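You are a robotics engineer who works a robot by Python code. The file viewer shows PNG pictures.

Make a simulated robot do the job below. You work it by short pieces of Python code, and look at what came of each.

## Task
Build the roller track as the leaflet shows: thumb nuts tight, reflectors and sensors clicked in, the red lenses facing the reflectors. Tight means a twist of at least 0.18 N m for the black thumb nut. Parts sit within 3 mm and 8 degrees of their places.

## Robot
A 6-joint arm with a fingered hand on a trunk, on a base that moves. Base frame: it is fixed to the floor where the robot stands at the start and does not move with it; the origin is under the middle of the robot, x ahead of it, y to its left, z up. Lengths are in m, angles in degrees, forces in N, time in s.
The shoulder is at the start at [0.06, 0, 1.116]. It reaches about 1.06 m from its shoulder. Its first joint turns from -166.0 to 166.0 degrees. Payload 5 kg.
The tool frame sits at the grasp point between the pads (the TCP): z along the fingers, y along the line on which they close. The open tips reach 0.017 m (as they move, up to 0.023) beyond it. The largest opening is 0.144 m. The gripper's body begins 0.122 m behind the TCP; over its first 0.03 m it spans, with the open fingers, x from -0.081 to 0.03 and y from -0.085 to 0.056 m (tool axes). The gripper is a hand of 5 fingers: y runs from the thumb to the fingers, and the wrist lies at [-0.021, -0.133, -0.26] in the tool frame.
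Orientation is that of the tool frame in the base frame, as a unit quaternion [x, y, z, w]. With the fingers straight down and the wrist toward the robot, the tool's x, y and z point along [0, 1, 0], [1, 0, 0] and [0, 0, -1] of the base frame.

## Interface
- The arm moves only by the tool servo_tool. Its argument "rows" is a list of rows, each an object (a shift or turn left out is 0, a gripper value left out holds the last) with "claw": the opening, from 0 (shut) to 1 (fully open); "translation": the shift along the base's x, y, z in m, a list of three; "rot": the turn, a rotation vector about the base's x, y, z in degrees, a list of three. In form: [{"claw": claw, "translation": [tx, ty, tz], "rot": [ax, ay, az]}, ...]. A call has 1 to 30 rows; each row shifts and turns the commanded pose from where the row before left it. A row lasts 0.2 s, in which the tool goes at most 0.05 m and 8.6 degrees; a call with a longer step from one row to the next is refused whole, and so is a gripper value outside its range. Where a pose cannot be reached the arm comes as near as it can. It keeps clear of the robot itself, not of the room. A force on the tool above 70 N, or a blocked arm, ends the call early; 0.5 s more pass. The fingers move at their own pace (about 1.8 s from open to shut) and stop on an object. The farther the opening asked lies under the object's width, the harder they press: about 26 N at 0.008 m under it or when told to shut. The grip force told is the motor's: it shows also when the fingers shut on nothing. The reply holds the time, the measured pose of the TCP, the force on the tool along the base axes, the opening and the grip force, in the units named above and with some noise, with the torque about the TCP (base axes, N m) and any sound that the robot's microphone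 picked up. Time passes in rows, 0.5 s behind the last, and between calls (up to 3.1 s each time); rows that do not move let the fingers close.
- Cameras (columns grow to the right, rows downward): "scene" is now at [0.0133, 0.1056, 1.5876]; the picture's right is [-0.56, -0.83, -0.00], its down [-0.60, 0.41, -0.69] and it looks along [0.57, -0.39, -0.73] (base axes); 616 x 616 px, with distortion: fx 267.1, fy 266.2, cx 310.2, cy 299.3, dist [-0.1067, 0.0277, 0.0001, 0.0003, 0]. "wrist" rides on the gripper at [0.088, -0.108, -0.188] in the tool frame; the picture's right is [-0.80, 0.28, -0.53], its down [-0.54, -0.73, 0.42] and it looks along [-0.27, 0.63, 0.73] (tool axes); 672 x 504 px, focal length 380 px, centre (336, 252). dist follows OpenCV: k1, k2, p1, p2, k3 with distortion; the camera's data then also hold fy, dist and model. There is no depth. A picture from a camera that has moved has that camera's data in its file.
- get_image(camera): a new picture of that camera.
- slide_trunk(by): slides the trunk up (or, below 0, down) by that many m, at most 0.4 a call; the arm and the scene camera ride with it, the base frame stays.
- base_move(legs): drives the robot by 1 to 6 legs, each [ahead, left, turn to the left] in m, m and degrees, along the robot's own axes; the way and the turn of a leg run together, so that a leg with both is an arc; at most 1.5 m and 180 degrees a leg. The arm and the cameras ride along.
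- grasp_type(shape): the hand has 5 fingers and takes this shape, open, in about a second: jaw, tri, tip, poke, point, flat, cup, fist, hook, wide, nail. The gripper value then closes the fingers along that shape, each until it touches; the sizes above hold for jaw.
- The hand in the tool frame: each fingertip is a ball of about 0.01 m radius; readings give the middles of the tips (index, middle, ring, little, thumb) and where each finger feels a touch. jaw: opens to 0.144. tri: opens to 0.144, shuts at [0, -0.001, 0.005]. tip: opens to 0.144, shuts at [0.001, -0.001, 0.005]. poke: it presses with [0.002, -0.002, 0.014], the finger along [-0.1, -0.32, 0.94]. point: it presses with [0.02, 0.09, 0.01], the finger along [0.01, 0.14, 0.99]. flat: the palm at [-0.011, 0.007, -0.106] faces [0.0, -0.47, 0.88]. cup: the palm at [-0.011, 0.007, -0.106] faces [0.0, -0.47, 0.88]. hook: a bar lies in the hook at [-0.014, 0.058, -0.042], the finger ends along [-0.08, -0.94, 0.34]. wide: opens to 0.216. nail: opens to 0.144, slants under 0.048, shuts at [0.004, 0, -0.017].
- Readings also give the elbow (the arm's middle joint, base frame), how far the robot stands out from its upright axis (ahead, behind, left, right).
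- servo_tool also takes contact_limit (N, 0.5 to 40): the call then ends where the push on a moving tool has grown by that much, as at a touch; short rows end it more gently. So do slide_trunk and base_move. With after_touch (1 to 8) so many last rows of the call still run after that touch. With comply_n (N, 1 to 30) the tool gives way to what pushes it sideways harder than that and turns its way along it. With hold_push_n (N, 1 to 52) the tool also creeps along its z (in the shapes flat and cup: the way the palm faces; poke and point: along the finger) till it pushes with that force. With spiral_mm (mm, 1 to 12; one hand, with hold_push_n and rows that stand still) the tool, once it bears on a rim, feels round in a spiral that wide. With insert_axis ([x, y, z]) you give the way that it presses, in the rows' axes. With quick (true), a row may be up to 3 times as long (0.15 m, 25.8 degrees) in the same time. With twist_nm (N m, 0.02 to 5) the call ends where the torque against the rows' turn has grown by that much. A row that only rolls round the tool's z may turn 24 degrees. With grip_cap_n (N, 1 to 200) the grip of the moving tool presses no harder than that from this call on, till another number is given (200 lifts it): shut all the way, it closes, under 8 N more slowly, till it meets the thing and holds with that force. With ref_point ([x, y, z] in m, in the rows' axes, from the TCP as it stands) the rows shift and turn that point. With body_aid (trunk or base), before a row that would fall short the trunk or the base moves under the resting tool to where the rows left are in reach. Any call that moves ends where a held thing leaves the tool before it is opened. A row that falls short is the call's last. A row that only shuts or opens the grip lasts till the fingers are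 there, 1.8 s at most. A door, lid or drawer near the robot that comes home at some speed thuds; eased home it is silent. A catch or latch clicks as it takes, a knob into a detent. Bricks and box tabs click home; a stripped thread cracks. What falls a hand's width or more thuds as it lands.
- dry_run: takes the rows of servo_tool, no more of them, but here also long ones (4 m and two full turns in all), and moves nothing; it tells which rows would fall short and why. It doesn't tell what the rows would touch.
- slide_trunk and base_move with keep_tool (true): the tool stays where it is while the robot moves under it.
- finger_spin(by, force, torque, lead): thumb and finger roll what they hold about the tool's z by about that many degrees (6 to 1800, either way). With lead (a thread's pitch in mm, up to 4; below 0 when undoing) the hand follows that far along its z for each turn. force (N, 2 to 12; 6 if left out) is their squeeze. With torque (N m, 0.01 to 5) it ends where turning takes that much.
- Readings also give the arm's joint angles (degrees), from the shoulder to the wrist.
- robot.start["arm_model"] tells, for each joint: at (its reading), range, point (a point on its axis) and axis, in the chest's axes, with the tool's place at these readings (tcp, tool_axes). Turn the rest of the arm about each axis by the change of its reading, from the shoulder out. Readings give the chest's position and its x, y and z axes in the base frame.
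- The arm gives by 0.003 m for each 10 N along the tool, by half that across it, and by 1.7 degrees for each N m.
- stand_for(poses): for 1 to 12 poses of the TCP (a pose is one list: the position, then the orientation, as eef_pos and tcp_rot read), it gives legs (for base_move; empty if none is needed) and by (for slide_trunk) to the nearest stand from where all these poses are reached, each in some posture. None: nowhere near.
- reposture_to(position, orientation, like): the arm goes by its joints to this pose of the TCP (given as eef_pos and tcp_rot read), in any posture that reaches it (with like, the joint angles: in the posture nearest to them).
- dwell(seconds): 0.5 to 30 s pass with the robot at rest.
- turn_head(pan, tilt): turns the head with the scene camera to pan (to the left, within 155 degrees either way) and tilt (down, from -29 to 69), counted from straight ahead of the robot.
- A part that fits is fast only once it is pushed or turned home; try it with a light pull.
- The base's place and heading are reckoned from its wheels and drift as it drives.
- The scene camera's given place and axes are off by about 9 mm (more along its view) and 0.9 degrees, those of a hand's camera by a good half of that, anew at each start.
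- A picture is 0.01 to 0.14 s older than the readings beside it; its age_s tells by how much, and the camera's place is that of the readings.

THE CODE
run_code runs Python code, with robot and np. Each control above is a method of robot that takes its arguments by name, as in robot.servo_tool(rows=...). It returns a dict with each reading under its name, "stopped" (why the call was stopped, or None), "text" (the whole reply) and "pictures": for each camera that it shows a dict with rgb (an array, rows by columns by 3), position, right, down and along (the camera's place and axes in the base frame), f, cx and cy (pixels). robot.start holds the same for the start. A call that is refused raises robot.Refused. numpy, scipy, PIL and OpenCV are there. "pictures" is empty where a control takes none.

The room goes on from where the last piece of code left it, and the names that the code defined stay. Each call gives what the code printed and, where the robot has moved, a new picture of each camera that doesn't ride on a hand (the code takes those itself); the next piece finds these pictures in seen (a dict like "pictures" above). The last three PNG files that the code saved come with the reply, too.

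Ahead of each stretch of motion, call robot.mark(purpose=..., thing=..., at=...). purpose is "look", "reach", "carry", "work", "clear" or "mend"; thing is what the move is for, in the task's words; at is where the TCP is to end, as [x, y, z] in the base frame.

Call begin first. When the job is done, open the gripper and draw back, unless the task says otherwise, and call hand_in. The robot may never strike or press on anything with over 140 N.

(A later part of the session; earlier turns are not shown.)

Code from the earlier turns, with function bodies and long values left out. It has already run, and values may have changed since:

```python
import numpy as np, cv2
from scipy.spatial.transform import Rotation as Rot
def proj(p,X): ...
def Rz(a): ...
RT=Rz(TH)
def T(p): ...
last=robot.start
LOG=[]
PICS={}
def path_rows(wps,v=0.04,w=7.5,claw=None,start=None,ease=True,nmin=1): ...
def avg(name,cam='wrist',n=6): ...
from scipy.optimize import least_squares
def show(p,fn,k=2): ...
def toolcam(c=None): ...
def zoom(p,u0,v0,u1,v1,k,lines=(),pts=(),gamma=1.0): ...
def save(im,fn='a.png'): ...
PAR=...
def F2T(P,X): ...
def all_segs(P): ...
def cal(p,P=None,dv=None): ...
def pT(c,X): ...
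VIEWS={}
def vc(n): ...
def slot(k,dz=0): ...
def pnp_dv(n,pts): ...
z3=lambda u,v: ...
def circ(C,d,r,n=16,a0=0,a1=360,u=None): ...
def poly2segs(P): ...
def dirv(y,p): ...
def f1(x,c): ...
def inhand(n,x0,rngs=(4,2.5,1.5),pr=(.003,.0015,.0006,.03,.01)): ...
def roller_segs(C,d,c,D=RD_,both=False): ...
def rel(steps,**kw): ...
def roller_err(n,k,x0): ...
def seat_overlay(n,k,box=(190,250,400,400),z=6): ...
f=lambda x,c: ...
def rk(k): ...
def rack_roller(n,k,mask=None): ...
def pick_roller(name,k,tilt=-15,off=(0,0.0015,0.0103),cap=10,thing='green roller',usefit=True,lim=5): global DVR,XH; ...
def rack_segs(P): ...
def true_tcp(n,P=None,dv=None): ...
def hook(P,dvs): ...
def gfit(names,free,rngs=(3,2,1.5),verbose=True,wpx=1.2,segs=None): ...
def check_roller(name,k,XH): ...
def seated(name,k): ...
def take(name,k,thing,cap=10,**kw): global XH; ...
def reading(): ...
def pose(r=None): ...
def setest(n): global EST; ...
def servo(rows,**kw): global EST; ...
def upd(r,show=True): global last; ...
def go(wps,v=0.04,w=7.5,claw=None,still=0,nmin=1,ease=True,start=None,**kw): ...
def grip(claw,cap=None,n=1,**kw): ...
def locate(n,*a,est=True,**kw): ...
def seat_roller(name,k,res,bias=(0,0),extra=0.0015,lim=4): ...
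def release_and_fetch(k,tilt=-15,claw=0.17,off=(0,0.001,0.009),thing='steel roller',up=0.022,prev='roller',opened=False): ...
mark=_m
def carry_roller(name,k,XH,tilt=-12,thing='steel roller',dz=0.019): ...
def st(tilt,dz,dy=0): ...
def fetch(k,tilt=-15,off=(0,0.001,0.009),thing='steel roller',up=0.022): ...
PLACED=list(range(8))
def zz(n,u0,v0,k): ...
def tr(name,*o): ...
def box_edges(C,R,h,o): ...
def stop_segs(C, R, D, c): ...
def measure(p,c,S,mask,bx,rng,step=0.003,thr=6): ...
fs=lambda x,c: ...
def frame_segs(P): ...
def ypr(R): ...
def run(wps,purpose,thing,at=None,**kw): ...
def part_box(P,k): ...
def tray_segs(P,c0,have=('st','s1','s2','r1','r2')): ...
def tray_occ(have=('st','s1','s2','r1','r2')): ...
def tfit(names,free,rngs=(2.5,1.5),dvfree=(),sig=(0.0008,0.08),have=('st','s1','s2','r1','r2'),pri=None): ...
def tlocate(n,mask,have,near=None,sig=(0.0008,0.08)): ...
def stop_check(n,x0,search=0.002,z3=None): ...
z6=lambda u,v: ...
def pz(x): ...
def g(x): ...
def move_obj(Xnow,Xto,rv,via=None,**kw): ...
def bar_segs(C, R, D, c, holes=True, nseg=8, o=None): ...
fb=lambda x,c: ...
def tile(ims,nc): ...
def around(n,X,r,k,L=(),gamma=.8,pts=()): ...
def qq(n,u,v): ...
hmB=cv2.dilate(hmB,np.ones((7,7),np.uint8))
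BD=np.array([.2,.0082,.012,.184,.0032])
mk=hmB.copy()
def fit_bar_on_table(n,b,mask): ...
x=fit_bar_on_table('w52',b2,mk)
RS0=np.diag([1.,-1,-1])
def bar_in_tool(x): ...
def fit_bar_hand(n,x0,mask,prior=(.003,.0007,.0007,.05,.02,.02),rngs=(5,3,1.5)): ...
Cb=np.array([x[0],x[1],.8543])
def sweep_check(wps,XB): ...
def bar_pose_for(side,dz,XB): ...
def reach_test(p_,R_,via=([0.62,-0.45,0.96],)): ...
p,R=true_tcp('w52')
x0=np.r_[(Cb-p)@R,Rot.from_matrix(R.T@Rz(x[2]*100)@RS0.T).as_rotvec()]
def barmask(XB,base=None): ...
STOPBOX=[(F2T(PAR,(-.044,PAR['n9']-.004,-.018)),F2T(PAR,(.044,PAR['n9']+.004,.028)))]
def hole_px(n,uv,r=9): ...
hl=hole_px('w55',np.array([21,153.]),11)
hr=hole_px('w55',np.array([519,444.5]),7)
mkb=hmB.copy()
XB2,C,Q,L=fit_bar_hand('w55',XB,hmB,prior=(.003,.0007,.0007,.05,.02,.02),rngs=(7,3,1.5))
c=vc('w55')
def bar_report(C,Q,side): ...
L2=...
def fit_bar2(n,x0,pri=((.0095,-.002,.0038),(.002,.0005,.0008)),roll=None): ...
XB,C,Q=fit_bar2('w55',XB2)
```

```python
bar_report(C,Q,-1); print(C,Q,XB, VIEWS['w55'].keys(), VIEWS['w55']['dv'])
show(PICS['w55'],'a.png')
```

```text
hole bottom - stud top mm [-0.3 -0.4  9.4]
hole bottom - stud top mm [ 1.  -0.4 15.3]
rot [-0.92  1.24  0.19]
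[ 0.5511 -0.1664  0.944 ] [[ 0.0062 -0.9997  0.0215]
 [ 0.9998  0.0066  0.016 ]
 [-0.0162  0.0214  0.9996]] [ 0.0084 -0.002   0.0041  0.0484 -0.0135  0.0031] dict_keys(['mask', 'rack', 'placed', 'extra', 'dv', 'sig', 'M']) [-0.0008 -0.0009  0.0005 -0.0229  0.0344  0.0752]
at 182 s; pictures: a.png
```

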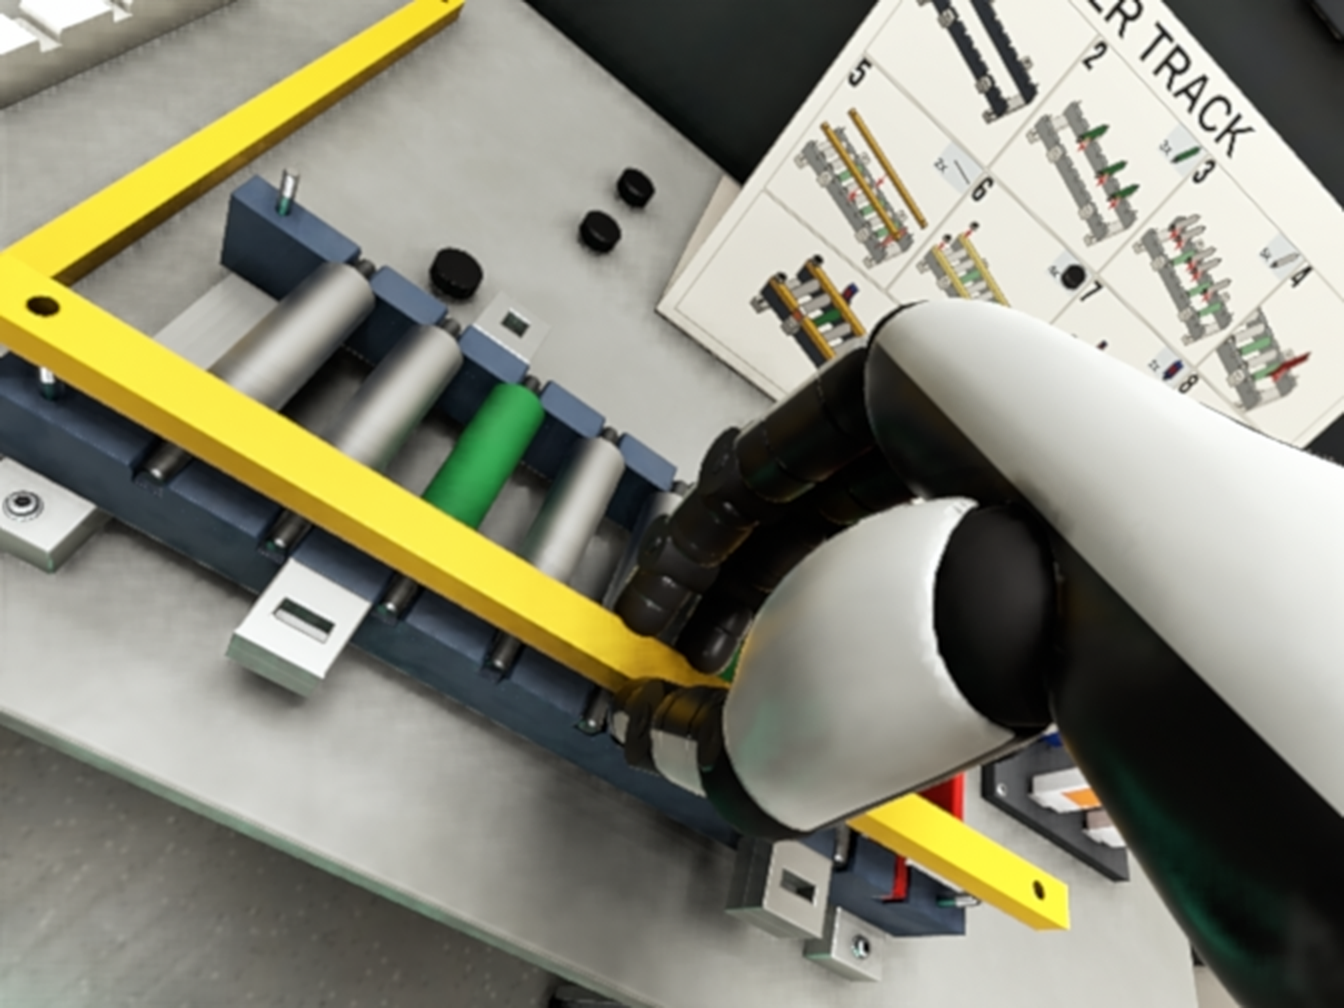

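```python
rv=-np.degrees(Rot.from_matrix(Q@Rz(PAR['fa']+90).T).as_rotvec())
Xto=F2T(PAR,(-.056,0,.0197+.012+.003))
mark('carry','yellow bar',T(pose()[0])+Xto-C)
r=move_obj(C,Xto,rv,v=0.004,w=0.5,still=1)
avg('w56');locate('w56',barmask(XB),VIEWS['w55']['dv'],rack=[],placed=PLACED,extra=STOPBOX,search=0.002)
XB,C,Q=fit_bar2('w56',XB);bar_report(C,Q,-1)
L=[pT(vc('w56'),s) for s in bar_segs(C,Q,BD,vc('w56'))]
save(tile([around('w56',C+Q@[s*.184,0,-.012],45,7,()) for s in(1,-1)],2),'a.png')
```

```text
t=183.3 T=[ 0.5517 -0.1743  0.9385] ypr=[-0.25 -2.36  0.9 ] F=[-0.7 -0.6  0.6] tq=[ 0.   -0.02  0.01] w=0.0113 gf=18.1 stop=None
    touch: [[0.0131, 0.0063, 0.0053], [-0.0125, 0.0067, 0.0047], -, -, [0.0005, -0.009, 0.0042]]
w56 dv mm [ 0.7 -1.   0.5] deg [0.12 0.   0.08] res 0.26 302
w56 bar in tool [ 0.009  -0.0023  0.0041] [ 5.73 -0.56 -0.58] 0.41 243
holes [ 15.81 153.93 517.52 441.3 ] bar in tool [ 0.009  -0.0021  0.0041] [ 3.93 -0.56 -0.58] [ 0.  -0.   0.  -0.  -0.3 -0.3  0.4 -0.  -0.2 -0.2]
hole bottom - stud top mm [-3.6  0.6  4.6]
hole bottom - stud top mm [2.9 0.6 1.6]
rot [0.47 1.56 1.01]
at 183 s; pictures: scene, a.png
```

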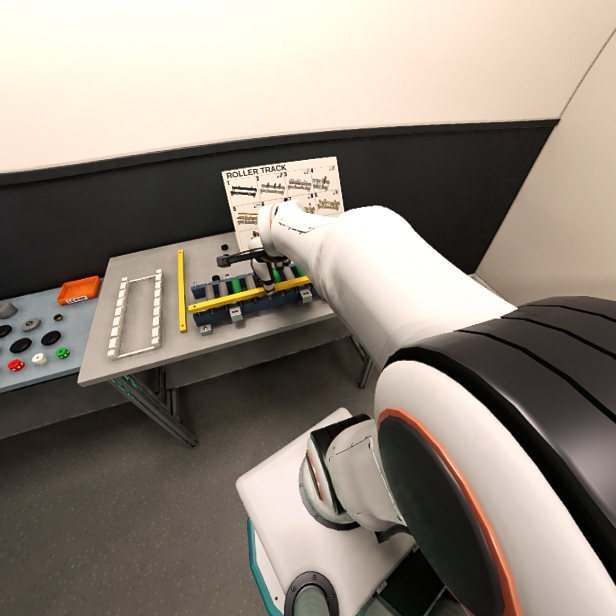

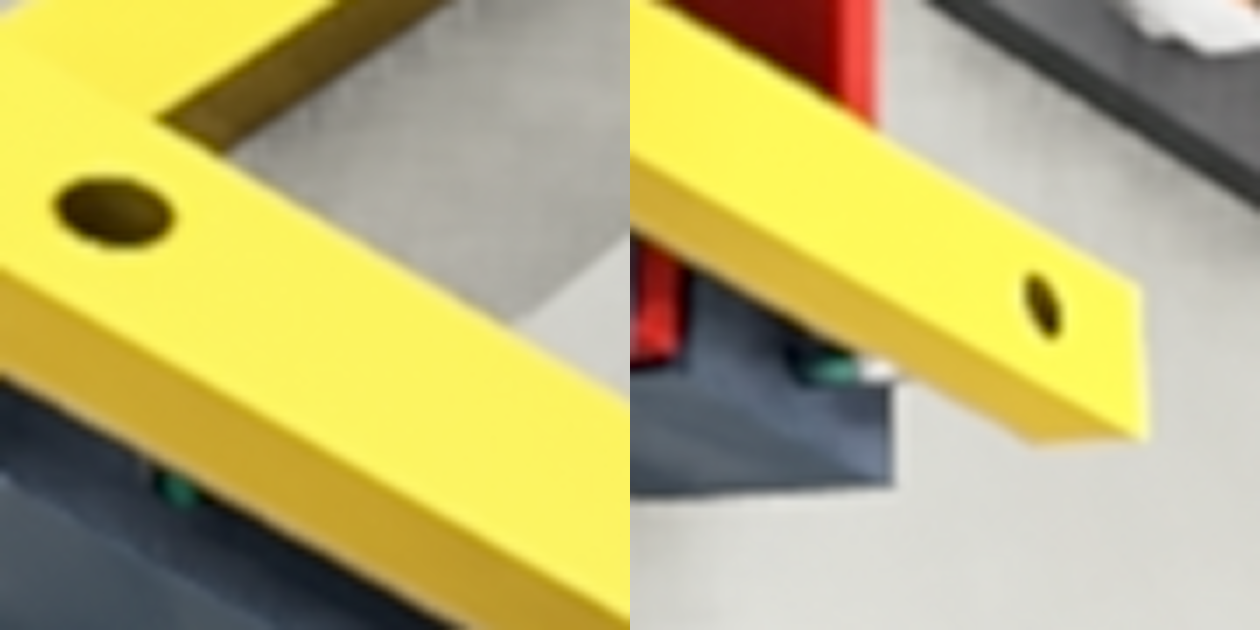

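```python
def barcheck(n,prev,side=-1,show_=True,**kw):
    global XB,C,Q
    avg(n);locate(n,barmask(XB),VIEWS[prev]['dv'],rack=[],placed=PLACED,extra=kw.get('extra',STOPBOX),search=kw.get('search',0.002))
    XB,C,Q=fit_bar2(n,XB);out=bar_report(C,Q,side)
    if show_:
        c=vc(n);L=[pT(c,s) for s in bar_segs(C,Q,BD,c)]
        st=[(pT(c,[F2T(PAR,(side*.056,s*.184,z)) for z in(0,.0197)]),(0,255,255)) for s in(1,-1)]
        save(tile([around(n,C+Q@[s*.184,0,-.012],45,7,L+st) for s in(1,-1)],2),'a.png')
    return out
barcheck('w57','w56')
print(last['text'])
```

```text
w57 dv mm [ 0.7 -1.   0.5] deg [0.12 0.   0.08] res 0.26 295
w57 bar in tool [ 0.009  -0.0023  0.0041] [ 5.96 -0.56 -0.57] 0.39 243
holes [ 15.82 153.93 517.51 441.3 ] bar in tool [ 0.009  -0.0021  0.0041] [ 4.16 -0.56 -0.57] [ 0.  -0.   0.  -0.  -0.3 -0.3  0.4 -0.  -0.2 -0.2]
hole bottom - stud top mm [-3.6  0.6  4.6]
hole bottom - stud top mm [2.8 0.6 1.7]
rot [0.46 1.79 1.  ]
t: 183.3
eef_pos: [0.4937, -0.3033, 0.9387]
tcp_rot: [0.791, 0.612, 0.02, 0.012]
contact_force: [-0.8, -0.4, 0.6]
torque: [0.0, -0.02, 0.01]
grip_width: 0.0113
grasp_force: 18.1
shape: tri
fingertips: [[0.0133, 0.0141, 0.0049], [-0.0128, 0.0152, 0.0044], [-0.0361, -0.0074, -0.0924], [-0.0523, -0.0079, -0.1002], [0.0006, -0.0173, 0.0038]]
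touch: [[0.0131, 0.0063, 0.0053], [-0.0125, 0.0067, 0.0047], -, -, [0.0005, -0.009, 0.0042]]
joint angles: [15.7, -17.8, 0.0, 131.9, -4.4, 30.8, -11.4]
elbow: [-0.0305, -0.1856, 1.3242]
joints allow a turn about the tool's z of: [0.0, 0.0]
trunk travel left (down, up): [-0.385, 0.205]
robot x, y, heading: [-0.0164, -0.2062, -0.2]
stands out: [0.581, 0.319, 0.319, 0.319]
chest position: [-0.0202, -0.2056, 0.975]
chest axes: [[1.0, -0.0023, -0.0003], [0.0023, 1.0, -0.0002], [0.0003, 0.0002, 1.0]]
head pan, tilt: [-34.3, 46.6]
at 183 s; pictures: a.png
```

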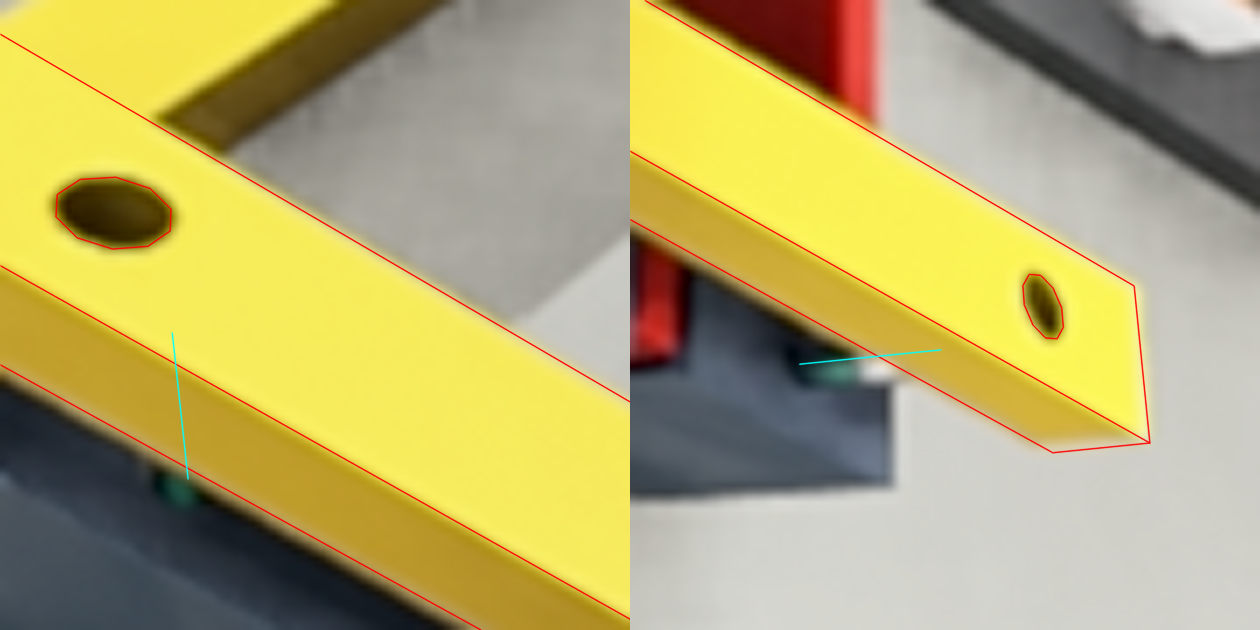

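```python
print(BD)
def stud_lines(n,side,s):
    c=vc(n);a=F2T(PAR,(side*.056,s*.184,0));b=a+[0,0,.019]
    th=np.linspace(0,2*np.pi,25);cc=np.c_[np.cos(th),np.sin(th),0*th]*.003
    o=T(c['position']);d=a-o;d[2]=0;d/=np.linalg.norm(d);e=np.array([-d[1],d[0],0])*.003
    return [(pT(c,a+cc),(255,0,0)),(pT(c,b+cc),(255,0,0)),(pT(c,[a+e,b+e]),(255,0,0)),(pT(c,[a-e,b-e]),(255,0,0))]
ims=[]
for n in('w55','w57'):
    for side,s in((-1,1),(-1,-1),(1,1)):
        ims.append(around(n,F2T(PAR,(side*.056,s*.184,.008)),20,10,stud_lines(n,side,s),gamma=.6))
save(tile(ims,3),'a.png')
```

```text
[0.2    0.0082 0.012  0.184  0.0032]
at 183 s; pictures: a.png
```

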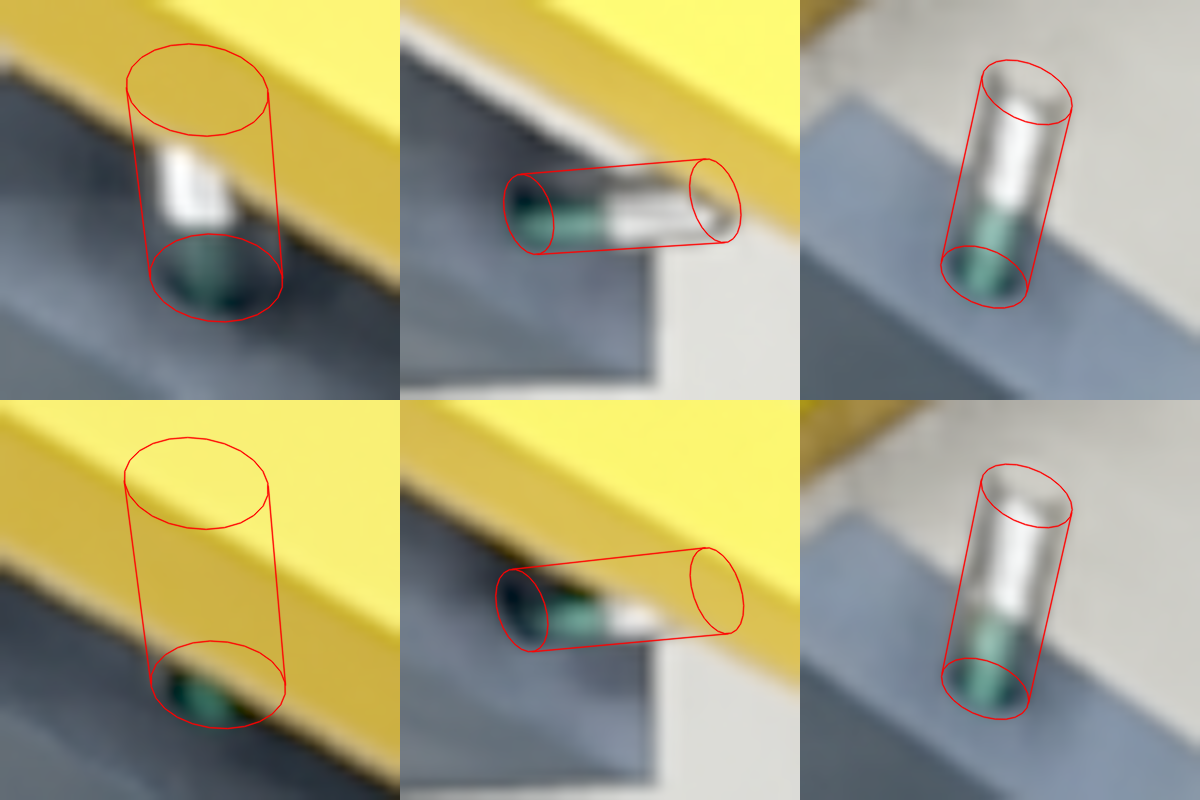

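```python
rv=-np.degrees(Rot.from_matrix(Q@Rz(PAR['fa']+90).T).as_rotvec());rv[1]*=0.4
Xto=F2T(PAR,(-.056+.0002,0,.0197+.012+.0018))
r=move_obj(C,Xto,rv,v=0.004,w=0.5,still=1)
out=barcheck('w58','w57')
```

```text
t=184.4 T=[ 0.5508 -0.1752  0.9371] ypr=[-1.39 -3.25  0.49] F=[-1.  -0.6 -2.5] tq=[-0.02  0.04  0.02] w=0.0113 gf=17.8 stop=None
    touch: [[0.0131, 0.0069, 0.0054], [-0.0116, 0.0069, 0.0035], -, -, [0.0002, -0.0096, 0.0036]]
w58 dv mm [ 1.7 -1.3  0.1] deg [0.11 0.12 0.24] res 0.25 287
w58 bar in tool [ 0.0089 -0.0024  0.0042] [ 6.15 -0.07 -0.82] 0.36 242
holes [ 14.37 153.02 515.6  440.46] bar in tool [ 0.0089 -0.0022  0.0042] [ 4.35 -0.07 -0.82] [ 0.  -0.1  0.1 -0.1 -0.3 -0.3  0.5 -0.  -0.  -0.3]
hole bottom - stud top mm [-0.8 -0.3  2.6]
hole bottom - stud top mm [ 0.8 -0.3 -0.7]
rot [0.52 1.2  0.26]
at 184 s; pictures: scene, a.png
```

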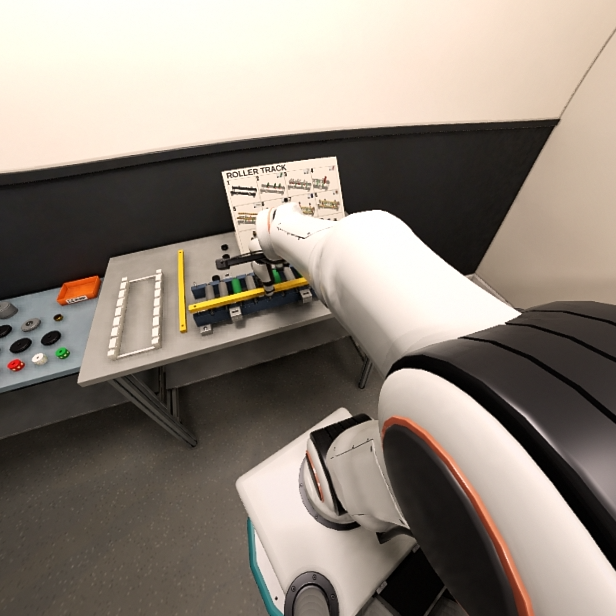

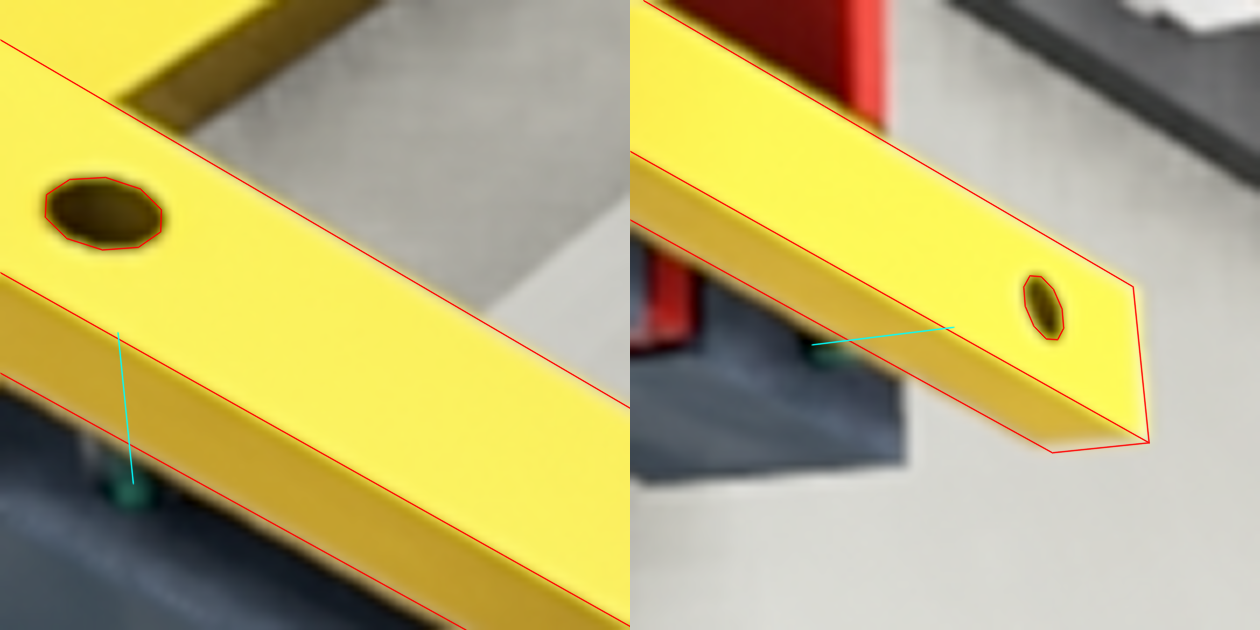

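```python
Xa=F2T(PAR,(-.056+.0001,0,.0197+.012+.0003));Xb=F2T(PAR,(-.056+.0001,0,.0197+.012-.007))
p,R=pose();p=T(p);Qr=Rot.from_rotvec(np.radians([-.35,0,-.3])).as_matrix();Rn=RT@Qr@RT.T@R
mark('carry','yellow bar',Xb+Qr@(p-C))
rows=path_rows([(Xa+Qr@(p-C),Rn)],v=.002,w=.3,ease=False)+[dict(translation=[0,0,-.0018]) for _ in range(4)]
r=servo(rows,contact_limit=3)
out=barcheck('w59','w58')
```

```text
t=186.1 T=[ 0.5518 -0.1758  0.9284] ypr=[-1.68 -3.13  0.45] F=[-0.4 -0.7  0.6] tq=[-0.03  0.    0.  ] w=0.0114 gf=18.0 stop=None
    touch: [[0.0131, 0.0074, 0.0049], [-0.0122, 0.0072, 0.0053], -, -, [-0.0005, -0.0089, 0.0037]]
w59 dv mm [ 1.2 -0.1  1.7] deg [0.1  0.06 0.04] res 0.28 261
w59 bar in tool [ 0.0091 -0.0026  0.0042] [ 7.31 -0.27 -1.24] 0.33 239
holes [ 11.95 155.26 516.09 438.56] bar in tool [ 0.0091 -0.0022  0.0042] [ 5.51 -0.27 -1.24] [ 0.  -0.1  0.1 -0.1 -0.2 -0.4  0.5 -0.  -0.1 -0.4]
hole bottom - stud top mm [-0.5  0.  -5.2]
hole bottom - stud top mm [ 0.6  0.  -6.9]
rot [0.29 2.44 0.18]
at 186 s; pictures: scene, a.png
```

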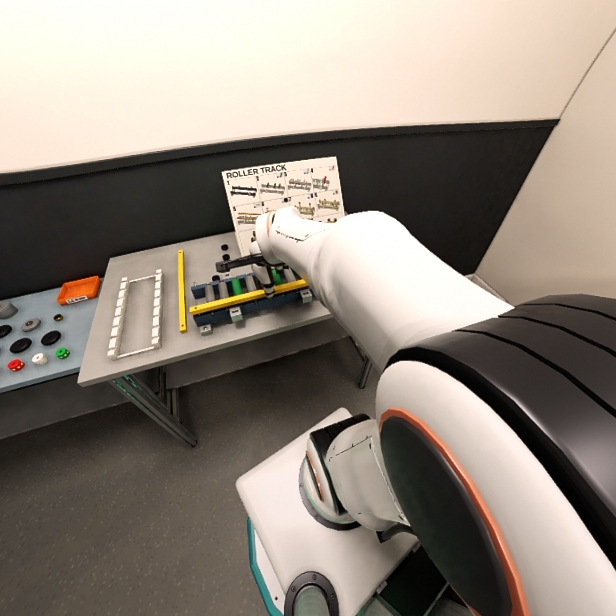

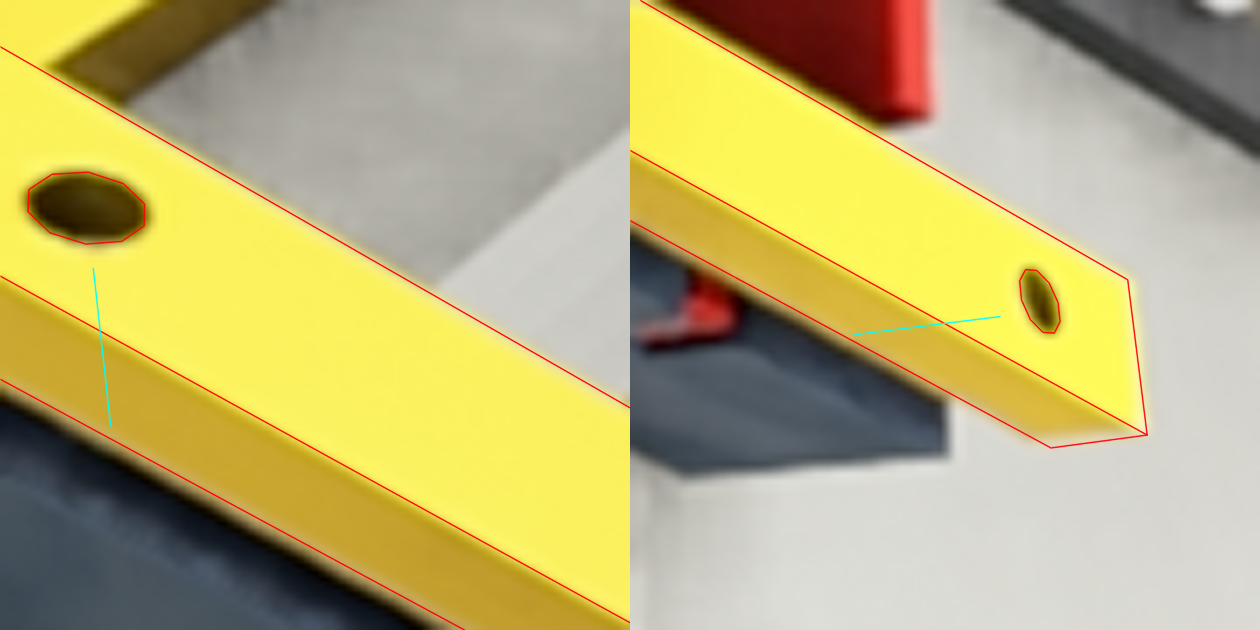

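```python
mark('carry','yellow bar',T(pose()[0])+[0,0,-.0145])
r=servo([dict(translation=[0,0,-.003]) for _ in range(3)]+[dict(translation=[0,0,-.002]) for _ in range(3)],contact_limit=5)
out=barcheck('w60','w59');show(PICS['w60'],'b.png')
```

```text
t=187.2 T=[ 0.5524 -0.1753  0.928 ] ypr=[-1.65 -3.26  0.44] F=[-0.5 -1.9 -0.1] tq=[ 0.01  0.01 -0.01] w=0.0109 gf=18.0 stop=stopped in row 3: the force on the tool changed by as much as was asked; the commanded pose now lies on the row's line, as far along as the tool got
    touch: [[0.0126, 0.0073, 0.0049], [-0.0119, 0.0069, 0.0051], -, -, [0.0004, -0.009, 0.0042]]
w60 dv mm [ 0.8 -0.5  1.4] deg [ 0.11  0.16 -0.  ] res 0.27 258
w60 bar in tool [ 0.0089 -0.0025  0.0042] [ 7.1  -0.11 -1.27] 0.31 240
holes [ 12.02 154.79 515.54 438.52] bar in tool [ 0.0089 -0.0022  0.0042] [ 5.3  -0.11 -1.27] [ 0.  -0.1  0.1 -0.1 -0.3 -0.3  0.5 -0.  -0.  -0.4]
hole bottom - stud top mm [-0.6 -0.1 -5.6]
hole bottom - stud top mm [ 0.6 -0.1 -8.4]
rot [0.45 2.2  0.2 ]
at 187 s; pictures: scene, a.png, b.png
```

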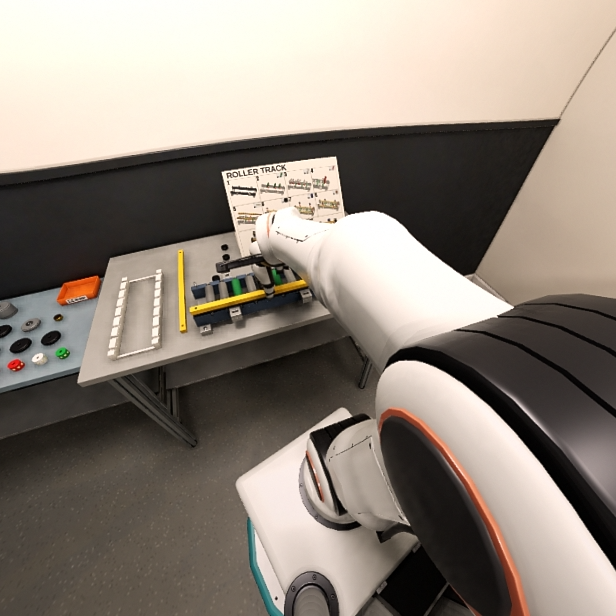

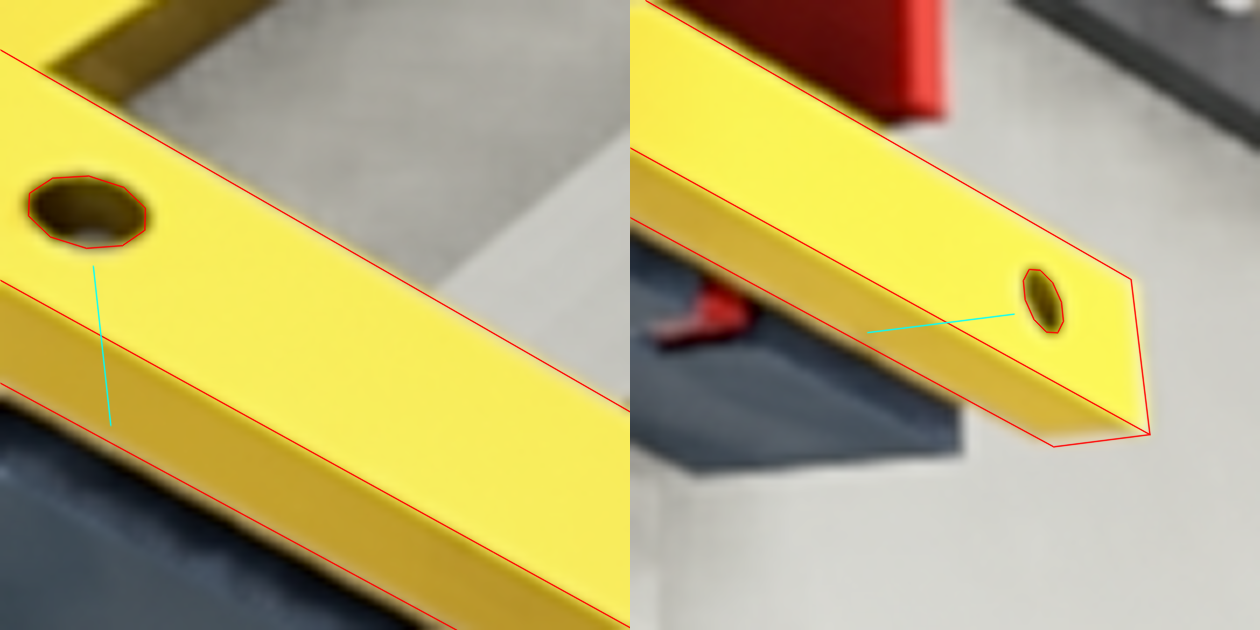

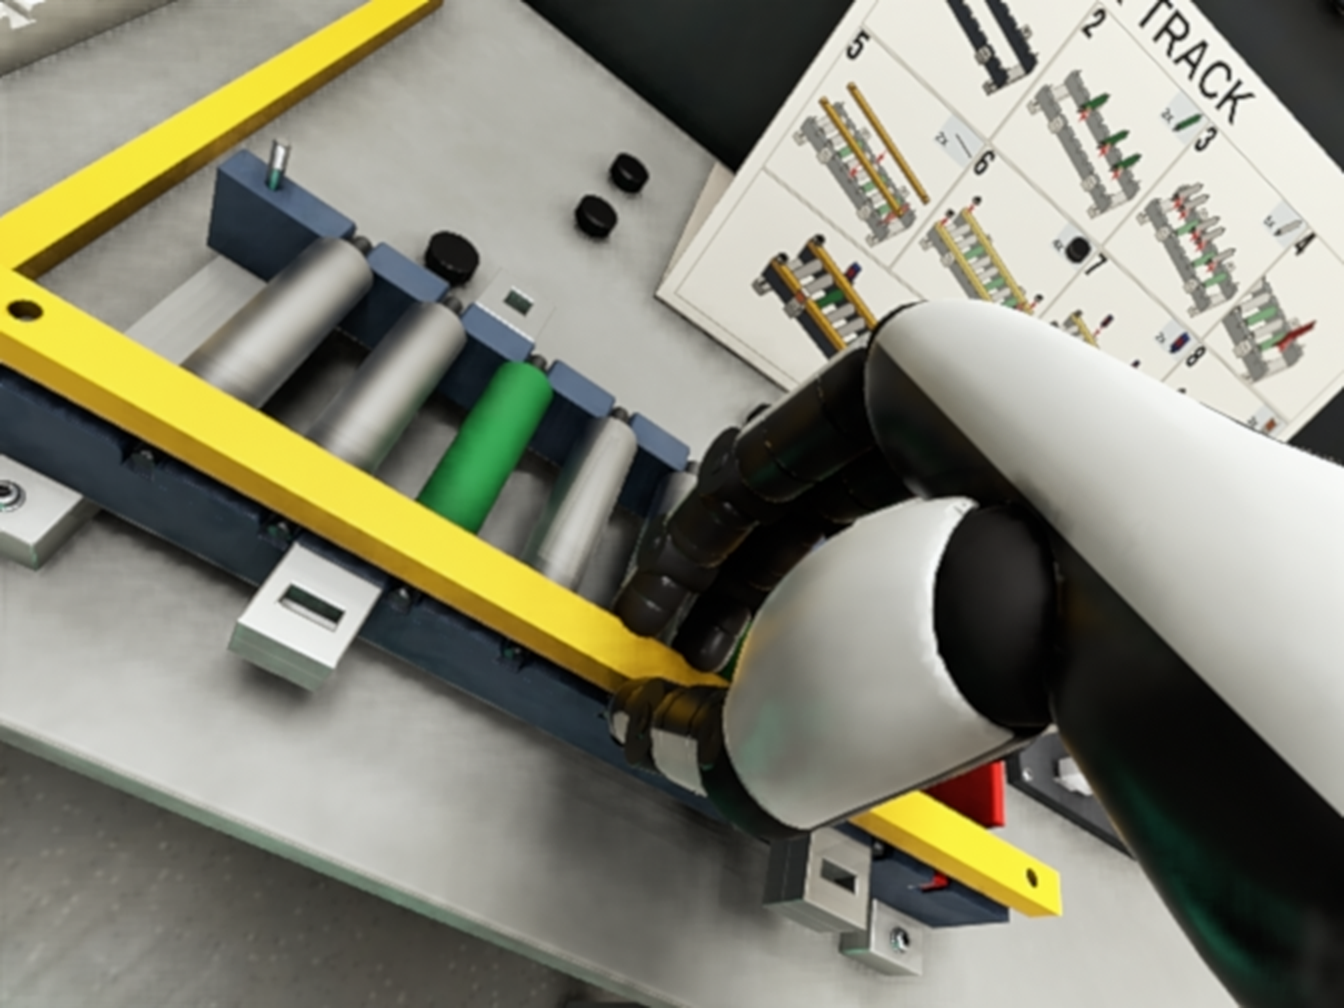

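```python
p,R=pose();p=T(p);Qr=Rot.from_rotvec(np.radians([-.3,-2.6,0])).as_matrix();Rn=RT@Qr@RT.T@R
piv=C+[0,0,-.009]
rows=path_rows([(piv+Qr@(p-piv),Rn)],v=.002,w=1.0,ease=False)+[dict(translation=[0,0,-.002]) for _ in range(7)]
r=servo(rows,contact_limit=5)
out=barcheck('w61','w60')
```

```text
t=188.8 T=[ 0.5517 -0.1747  0.9286] ypr=[-1.54 -5.83 -0.15] F=[ 0.1 -2.3  0. ] tq=[-0.03  0.04  0.03] w=0.0102 gf=18.1 stop=stopped in row 6: the force on the tool changed by as much as was asked; the commanded pose now lies on the row's line, as far along as the tool got
    touch: [[0.0113, 0.0068, 0.0053], [-0.0131, 0.0062, 0.0054], -, -, [0.0, -0.009, 0.0042]]
w61 dv mm [ 0.4 -0.6  1.2] deg [0.07 0.19 0.1 ] res 0.25 261
w61 bar in tool [ 0.0084 -0.0025  0.0043] [ 7.58  0.59 -1.07] 0.3 240
holes [ 13.97 151.91 513.38 439.86] bar in tool [ 0.0084 -0.0021  0.0043] [ 5.78  0.59 -1.07] [-0.  -0.1  0.1 -0.  -0.5 -0.2  0.6 -0.   0.2 -0.4]
hole bottom - stud top mm [-1.  -0.1 -5.4]
hole bottom - stud top mm [ 0.3 -0.1 -8.3]
rot [0.45 0.13 0.21]
at 189 s; pictures: scene, a.png
```

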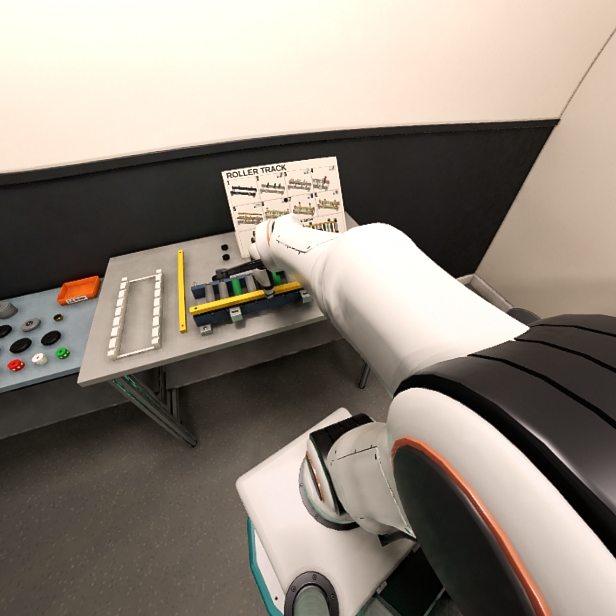

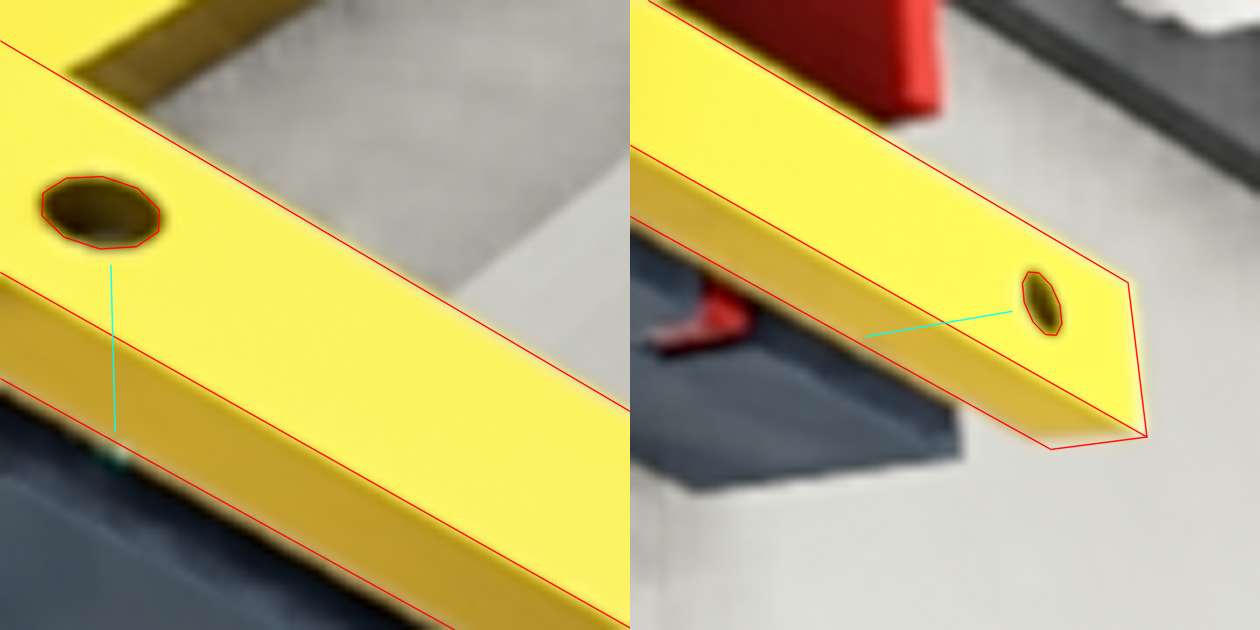

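```python
r=upd(robot.dwell(seconds=0.6));print(r['text'])
n='w61';p,R=true_tcp(n);print(p,ypr(RT@R))
for t_ in last['fingertips']: print(p+R@np.array(t_))
save(zoom(PICS[n],230,180,560,504,4,gamma=.55),'a.png')
s=avg('s_tmp','scene');save(zoom(s,180,240,330,340,8,gamma=.7),'b.png')
```

```text
t=189.4 T=[ 0.5517 -0.1747  0.9287] ypr=[-1.55 -5.83 -0.14] F=[-1.2 -2.5 -0.6] tq=[0.02 0.   0.07] w=0.0102 gf=17.6 stop=None
    mean force: [-1.38, -2.35, -0.41] | touch: [[0.0125, 0.0075, 0.0049], [-0.0133, 0.0078, 0.0048], -, -, [0.0001, -0.009, 0.0044]]
t: 189.4
eef_pos: [0.4912, -0.3025, 0.9286]
tcp_rot: [0.796, 0.603, 0.029, 0.042]
contact_force: [-1.8, -2.1, -0.6]
mean force: [-1.38, -2.35, -0.41]
torque: [0.02, 0.0, 0.07]
grip_width: 0.0102
grasp_force: 17.6
shape: tri
fingertips: [[0.0126, 0.0148, 0.006], [-0.0132, 0.0155, 0.0057], [-0.0361, -0.0074, -0.0924], [-0.0523, -0.0079, -0.1002], [0.0006, -0.0173, 0.0038]]
touch: [[0.0125, 0.0075, 0.0049], [-0.0133, 0.0078, 0.0048], -, -, [0.0001, -0.009, 0.0044]]
joint angles: [14.2, -19.4, 0.0, 135.8, -9.4, 24.2, -2.2]
elbow: [-0.0384, -0.1876, 1.3197]
trunk travel left (down, up): [-0.385, 0.205]
robot x, y, heading: [-0.0164, -0.2062, -0.2]
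stands out: [0.577, 0.319, 0.319, 0.319]
chest position: [-0.0203, -0.2057, 0.975]
chest axes: [[1.0, -0.0023, -0.0002], [0.0023, 1.0, -0.0001], [0.0002, 0.0001, 1.0]]
head pan, tilt: [-34.3, 46.6]
[ 0.5517 -0.1749  0.9293] [-1.4407 -5.6341 -0.087 ]
[ 0.5673 -0.1627  0.9247]
[ 0.5673 -0.1885  0.9251]
[ 0.5343 -0.2104  1.0206]
[ 0.5327 -0.2265  1.0283]
[ 0.5349 -0.1738  0.9238]
at 189 s; pictures: scene, a.png, b.png
```

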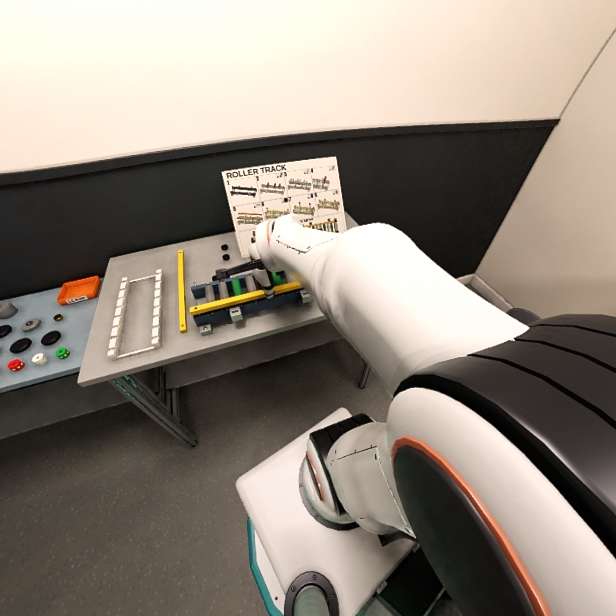

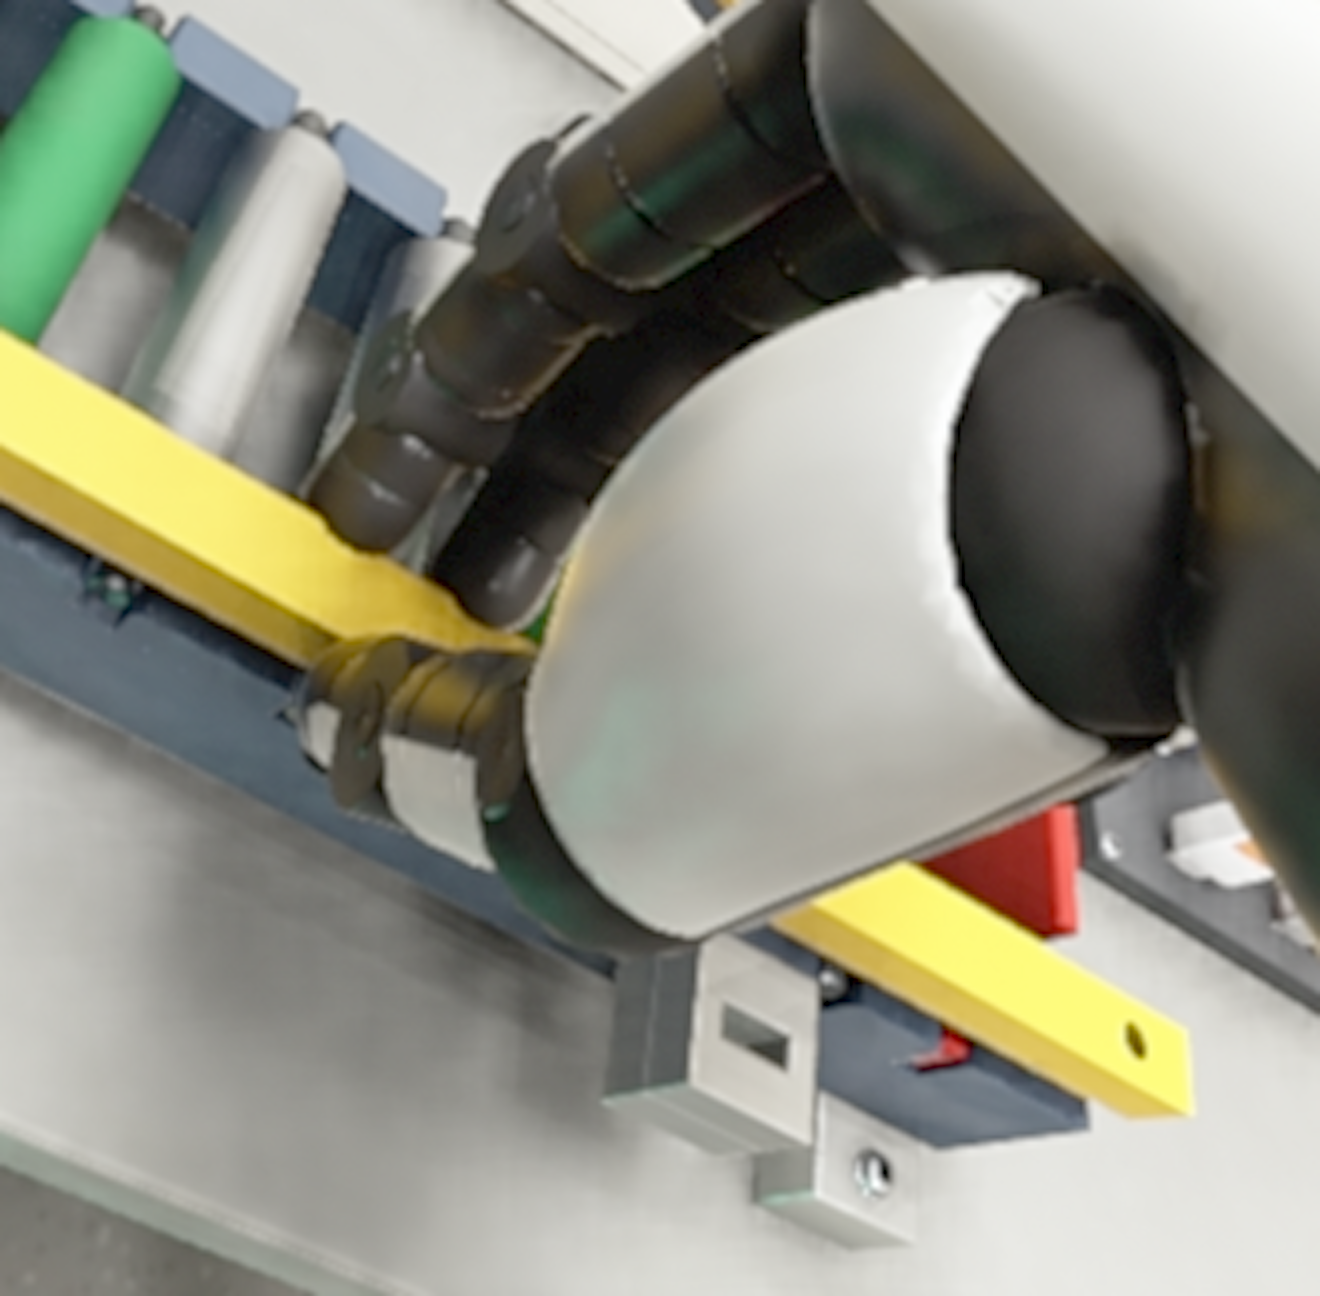

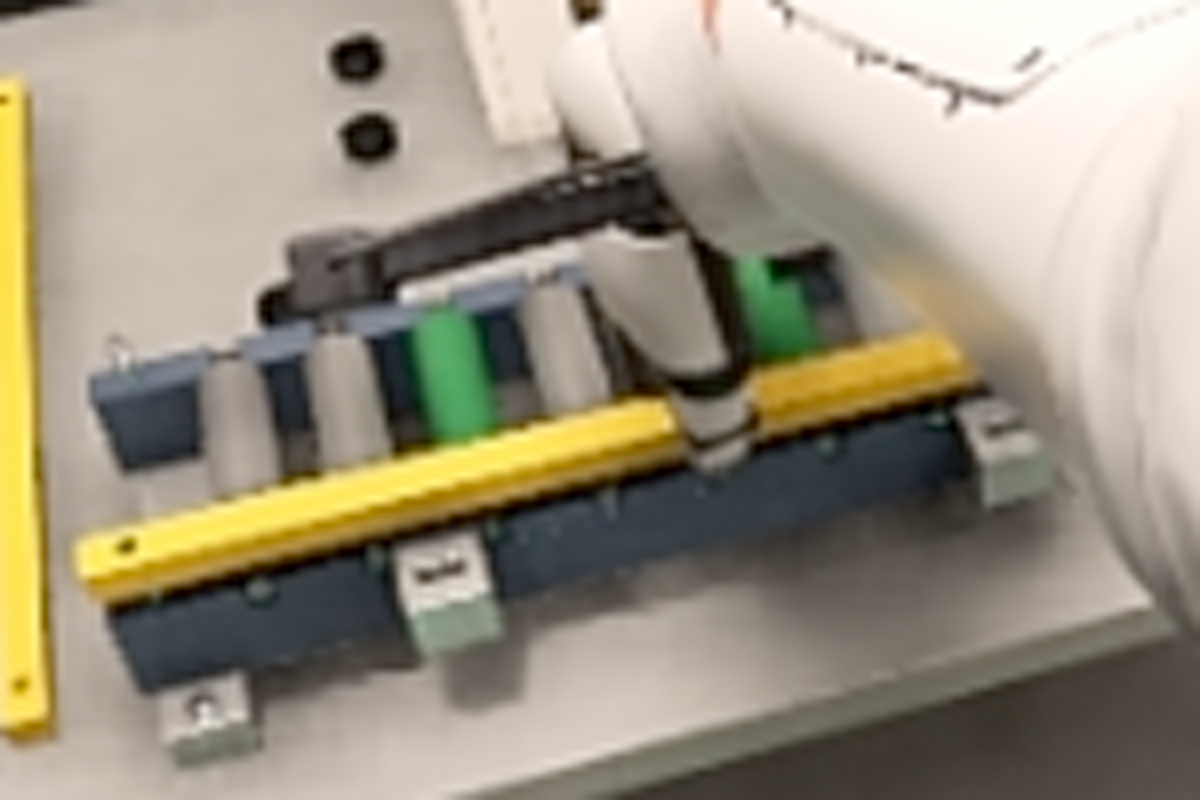

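```python
def hole_heights(n,side=-1,z0=.025):
    c=vc(n);o=[]
    for s,r_ in((1,11),(-1,7)):
        H=hole_px(n,pT(c,C+Q@[s*.184,0,0])[0],r_)
        zs=np.arange(.005,.04,.0001);uv=pT(c,[F2T(PAR,(side*.056,s*.184,z)) for z in zs]);d=np.linalg.norm(uv-H,axis=1);i=d.argmin()
        o.append((round((zs[i]-.012)*1000,1),(H-uv[i]).round(2)))
    print(n,o)
for n in('w58','w59','w60','w61'): hole_heights(n)
for l in LOG[-5:]: print(l['t'],T(l['contact_force']).round(1),T(l['torque']).round(2),l['eef_pos'])
```

```text
w58 [(np.float64(21.4), array([-0.27, -0.03])), (np.float64(7.6), array([0.76, 6.56]))]
w59 [(np.float64(14.4), array([ 0.06, -0.03])), (np.float64(12.9), array([-0.2 , -1.43]))]
w60 [(np.float64(13.7), array([ 0.02, -0.07])), (np.float64(11.5), array([-0.19, -1.32]))]
w61 [(np.float64(13.3), array([-1.19, -0.03])), (np.float64(11.5), array([-0.02, -0.38]))]
184.4 [-1.  -0.6 -2.5] [-0.02  0.04  0.02] [0.4929, -0.3048, 0.9361]
186.1 [-0.4 -0.7  0.6] [-0.03  0.    0.  ] [0.4926, -0.3035, 0.9292]
187.2 [-0.5 -1.9 -0.1] [ 0.01  0.01 -0.01] [0.4925, -0.3031, 0.9284]
188.8 [ 0.1 -2.3  0. ] [-0.03  0.04  0.03] [0.4911, -0.3025, 0.9285]
189.4 [-1.2 -2.5 -0.6] [0.02 0.   0.07] [0.4912, -0.3025, 0.9286]
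at 189 s; pictures: none, as the robot has not moved
```

```python
print(list(PICS.keys())[-22:]);print(STOPBOX)
ims=[]
for n in [k for k in PICS if k in VIEWS][-14:]:
    c=vc(n);X=F2T(PAR,(-.056,-.1624,0));uv=pT(c,X)[0]
    if 20<uv[0]<650 and 20<uv[1]<490:
        L=[(pT(c,[F2T(PAR,(x_,y_,0)) for y_ in np.linspace(-.2,-.1,8)]),(0,255,255)) for x_ in(-.064,-.048)]
        im=around(n,X,40,5,L,gamma=.6);cv2.putText(im,n,(5,25),0,.9,(0,255,0),2);ims.append(im)
save(tile(ims,4),'a.png')
```

```text
['w42h', 'w43', 'w44', 'w45', 'w46', 'w47', 'w48', 'w49', 'w50', 's3', 'w51', 'w52', 'w53', 'w54', 'w55', 'w56', 'w57', 'w58', 'w59', 'w60', 'w61', 's_tmp']
[(array([ 0.5609, -0.3327,  0.8819]), array([ 0.649 , -0.3256,  0.9279]))]
at 189 s; pictures: a.png
```

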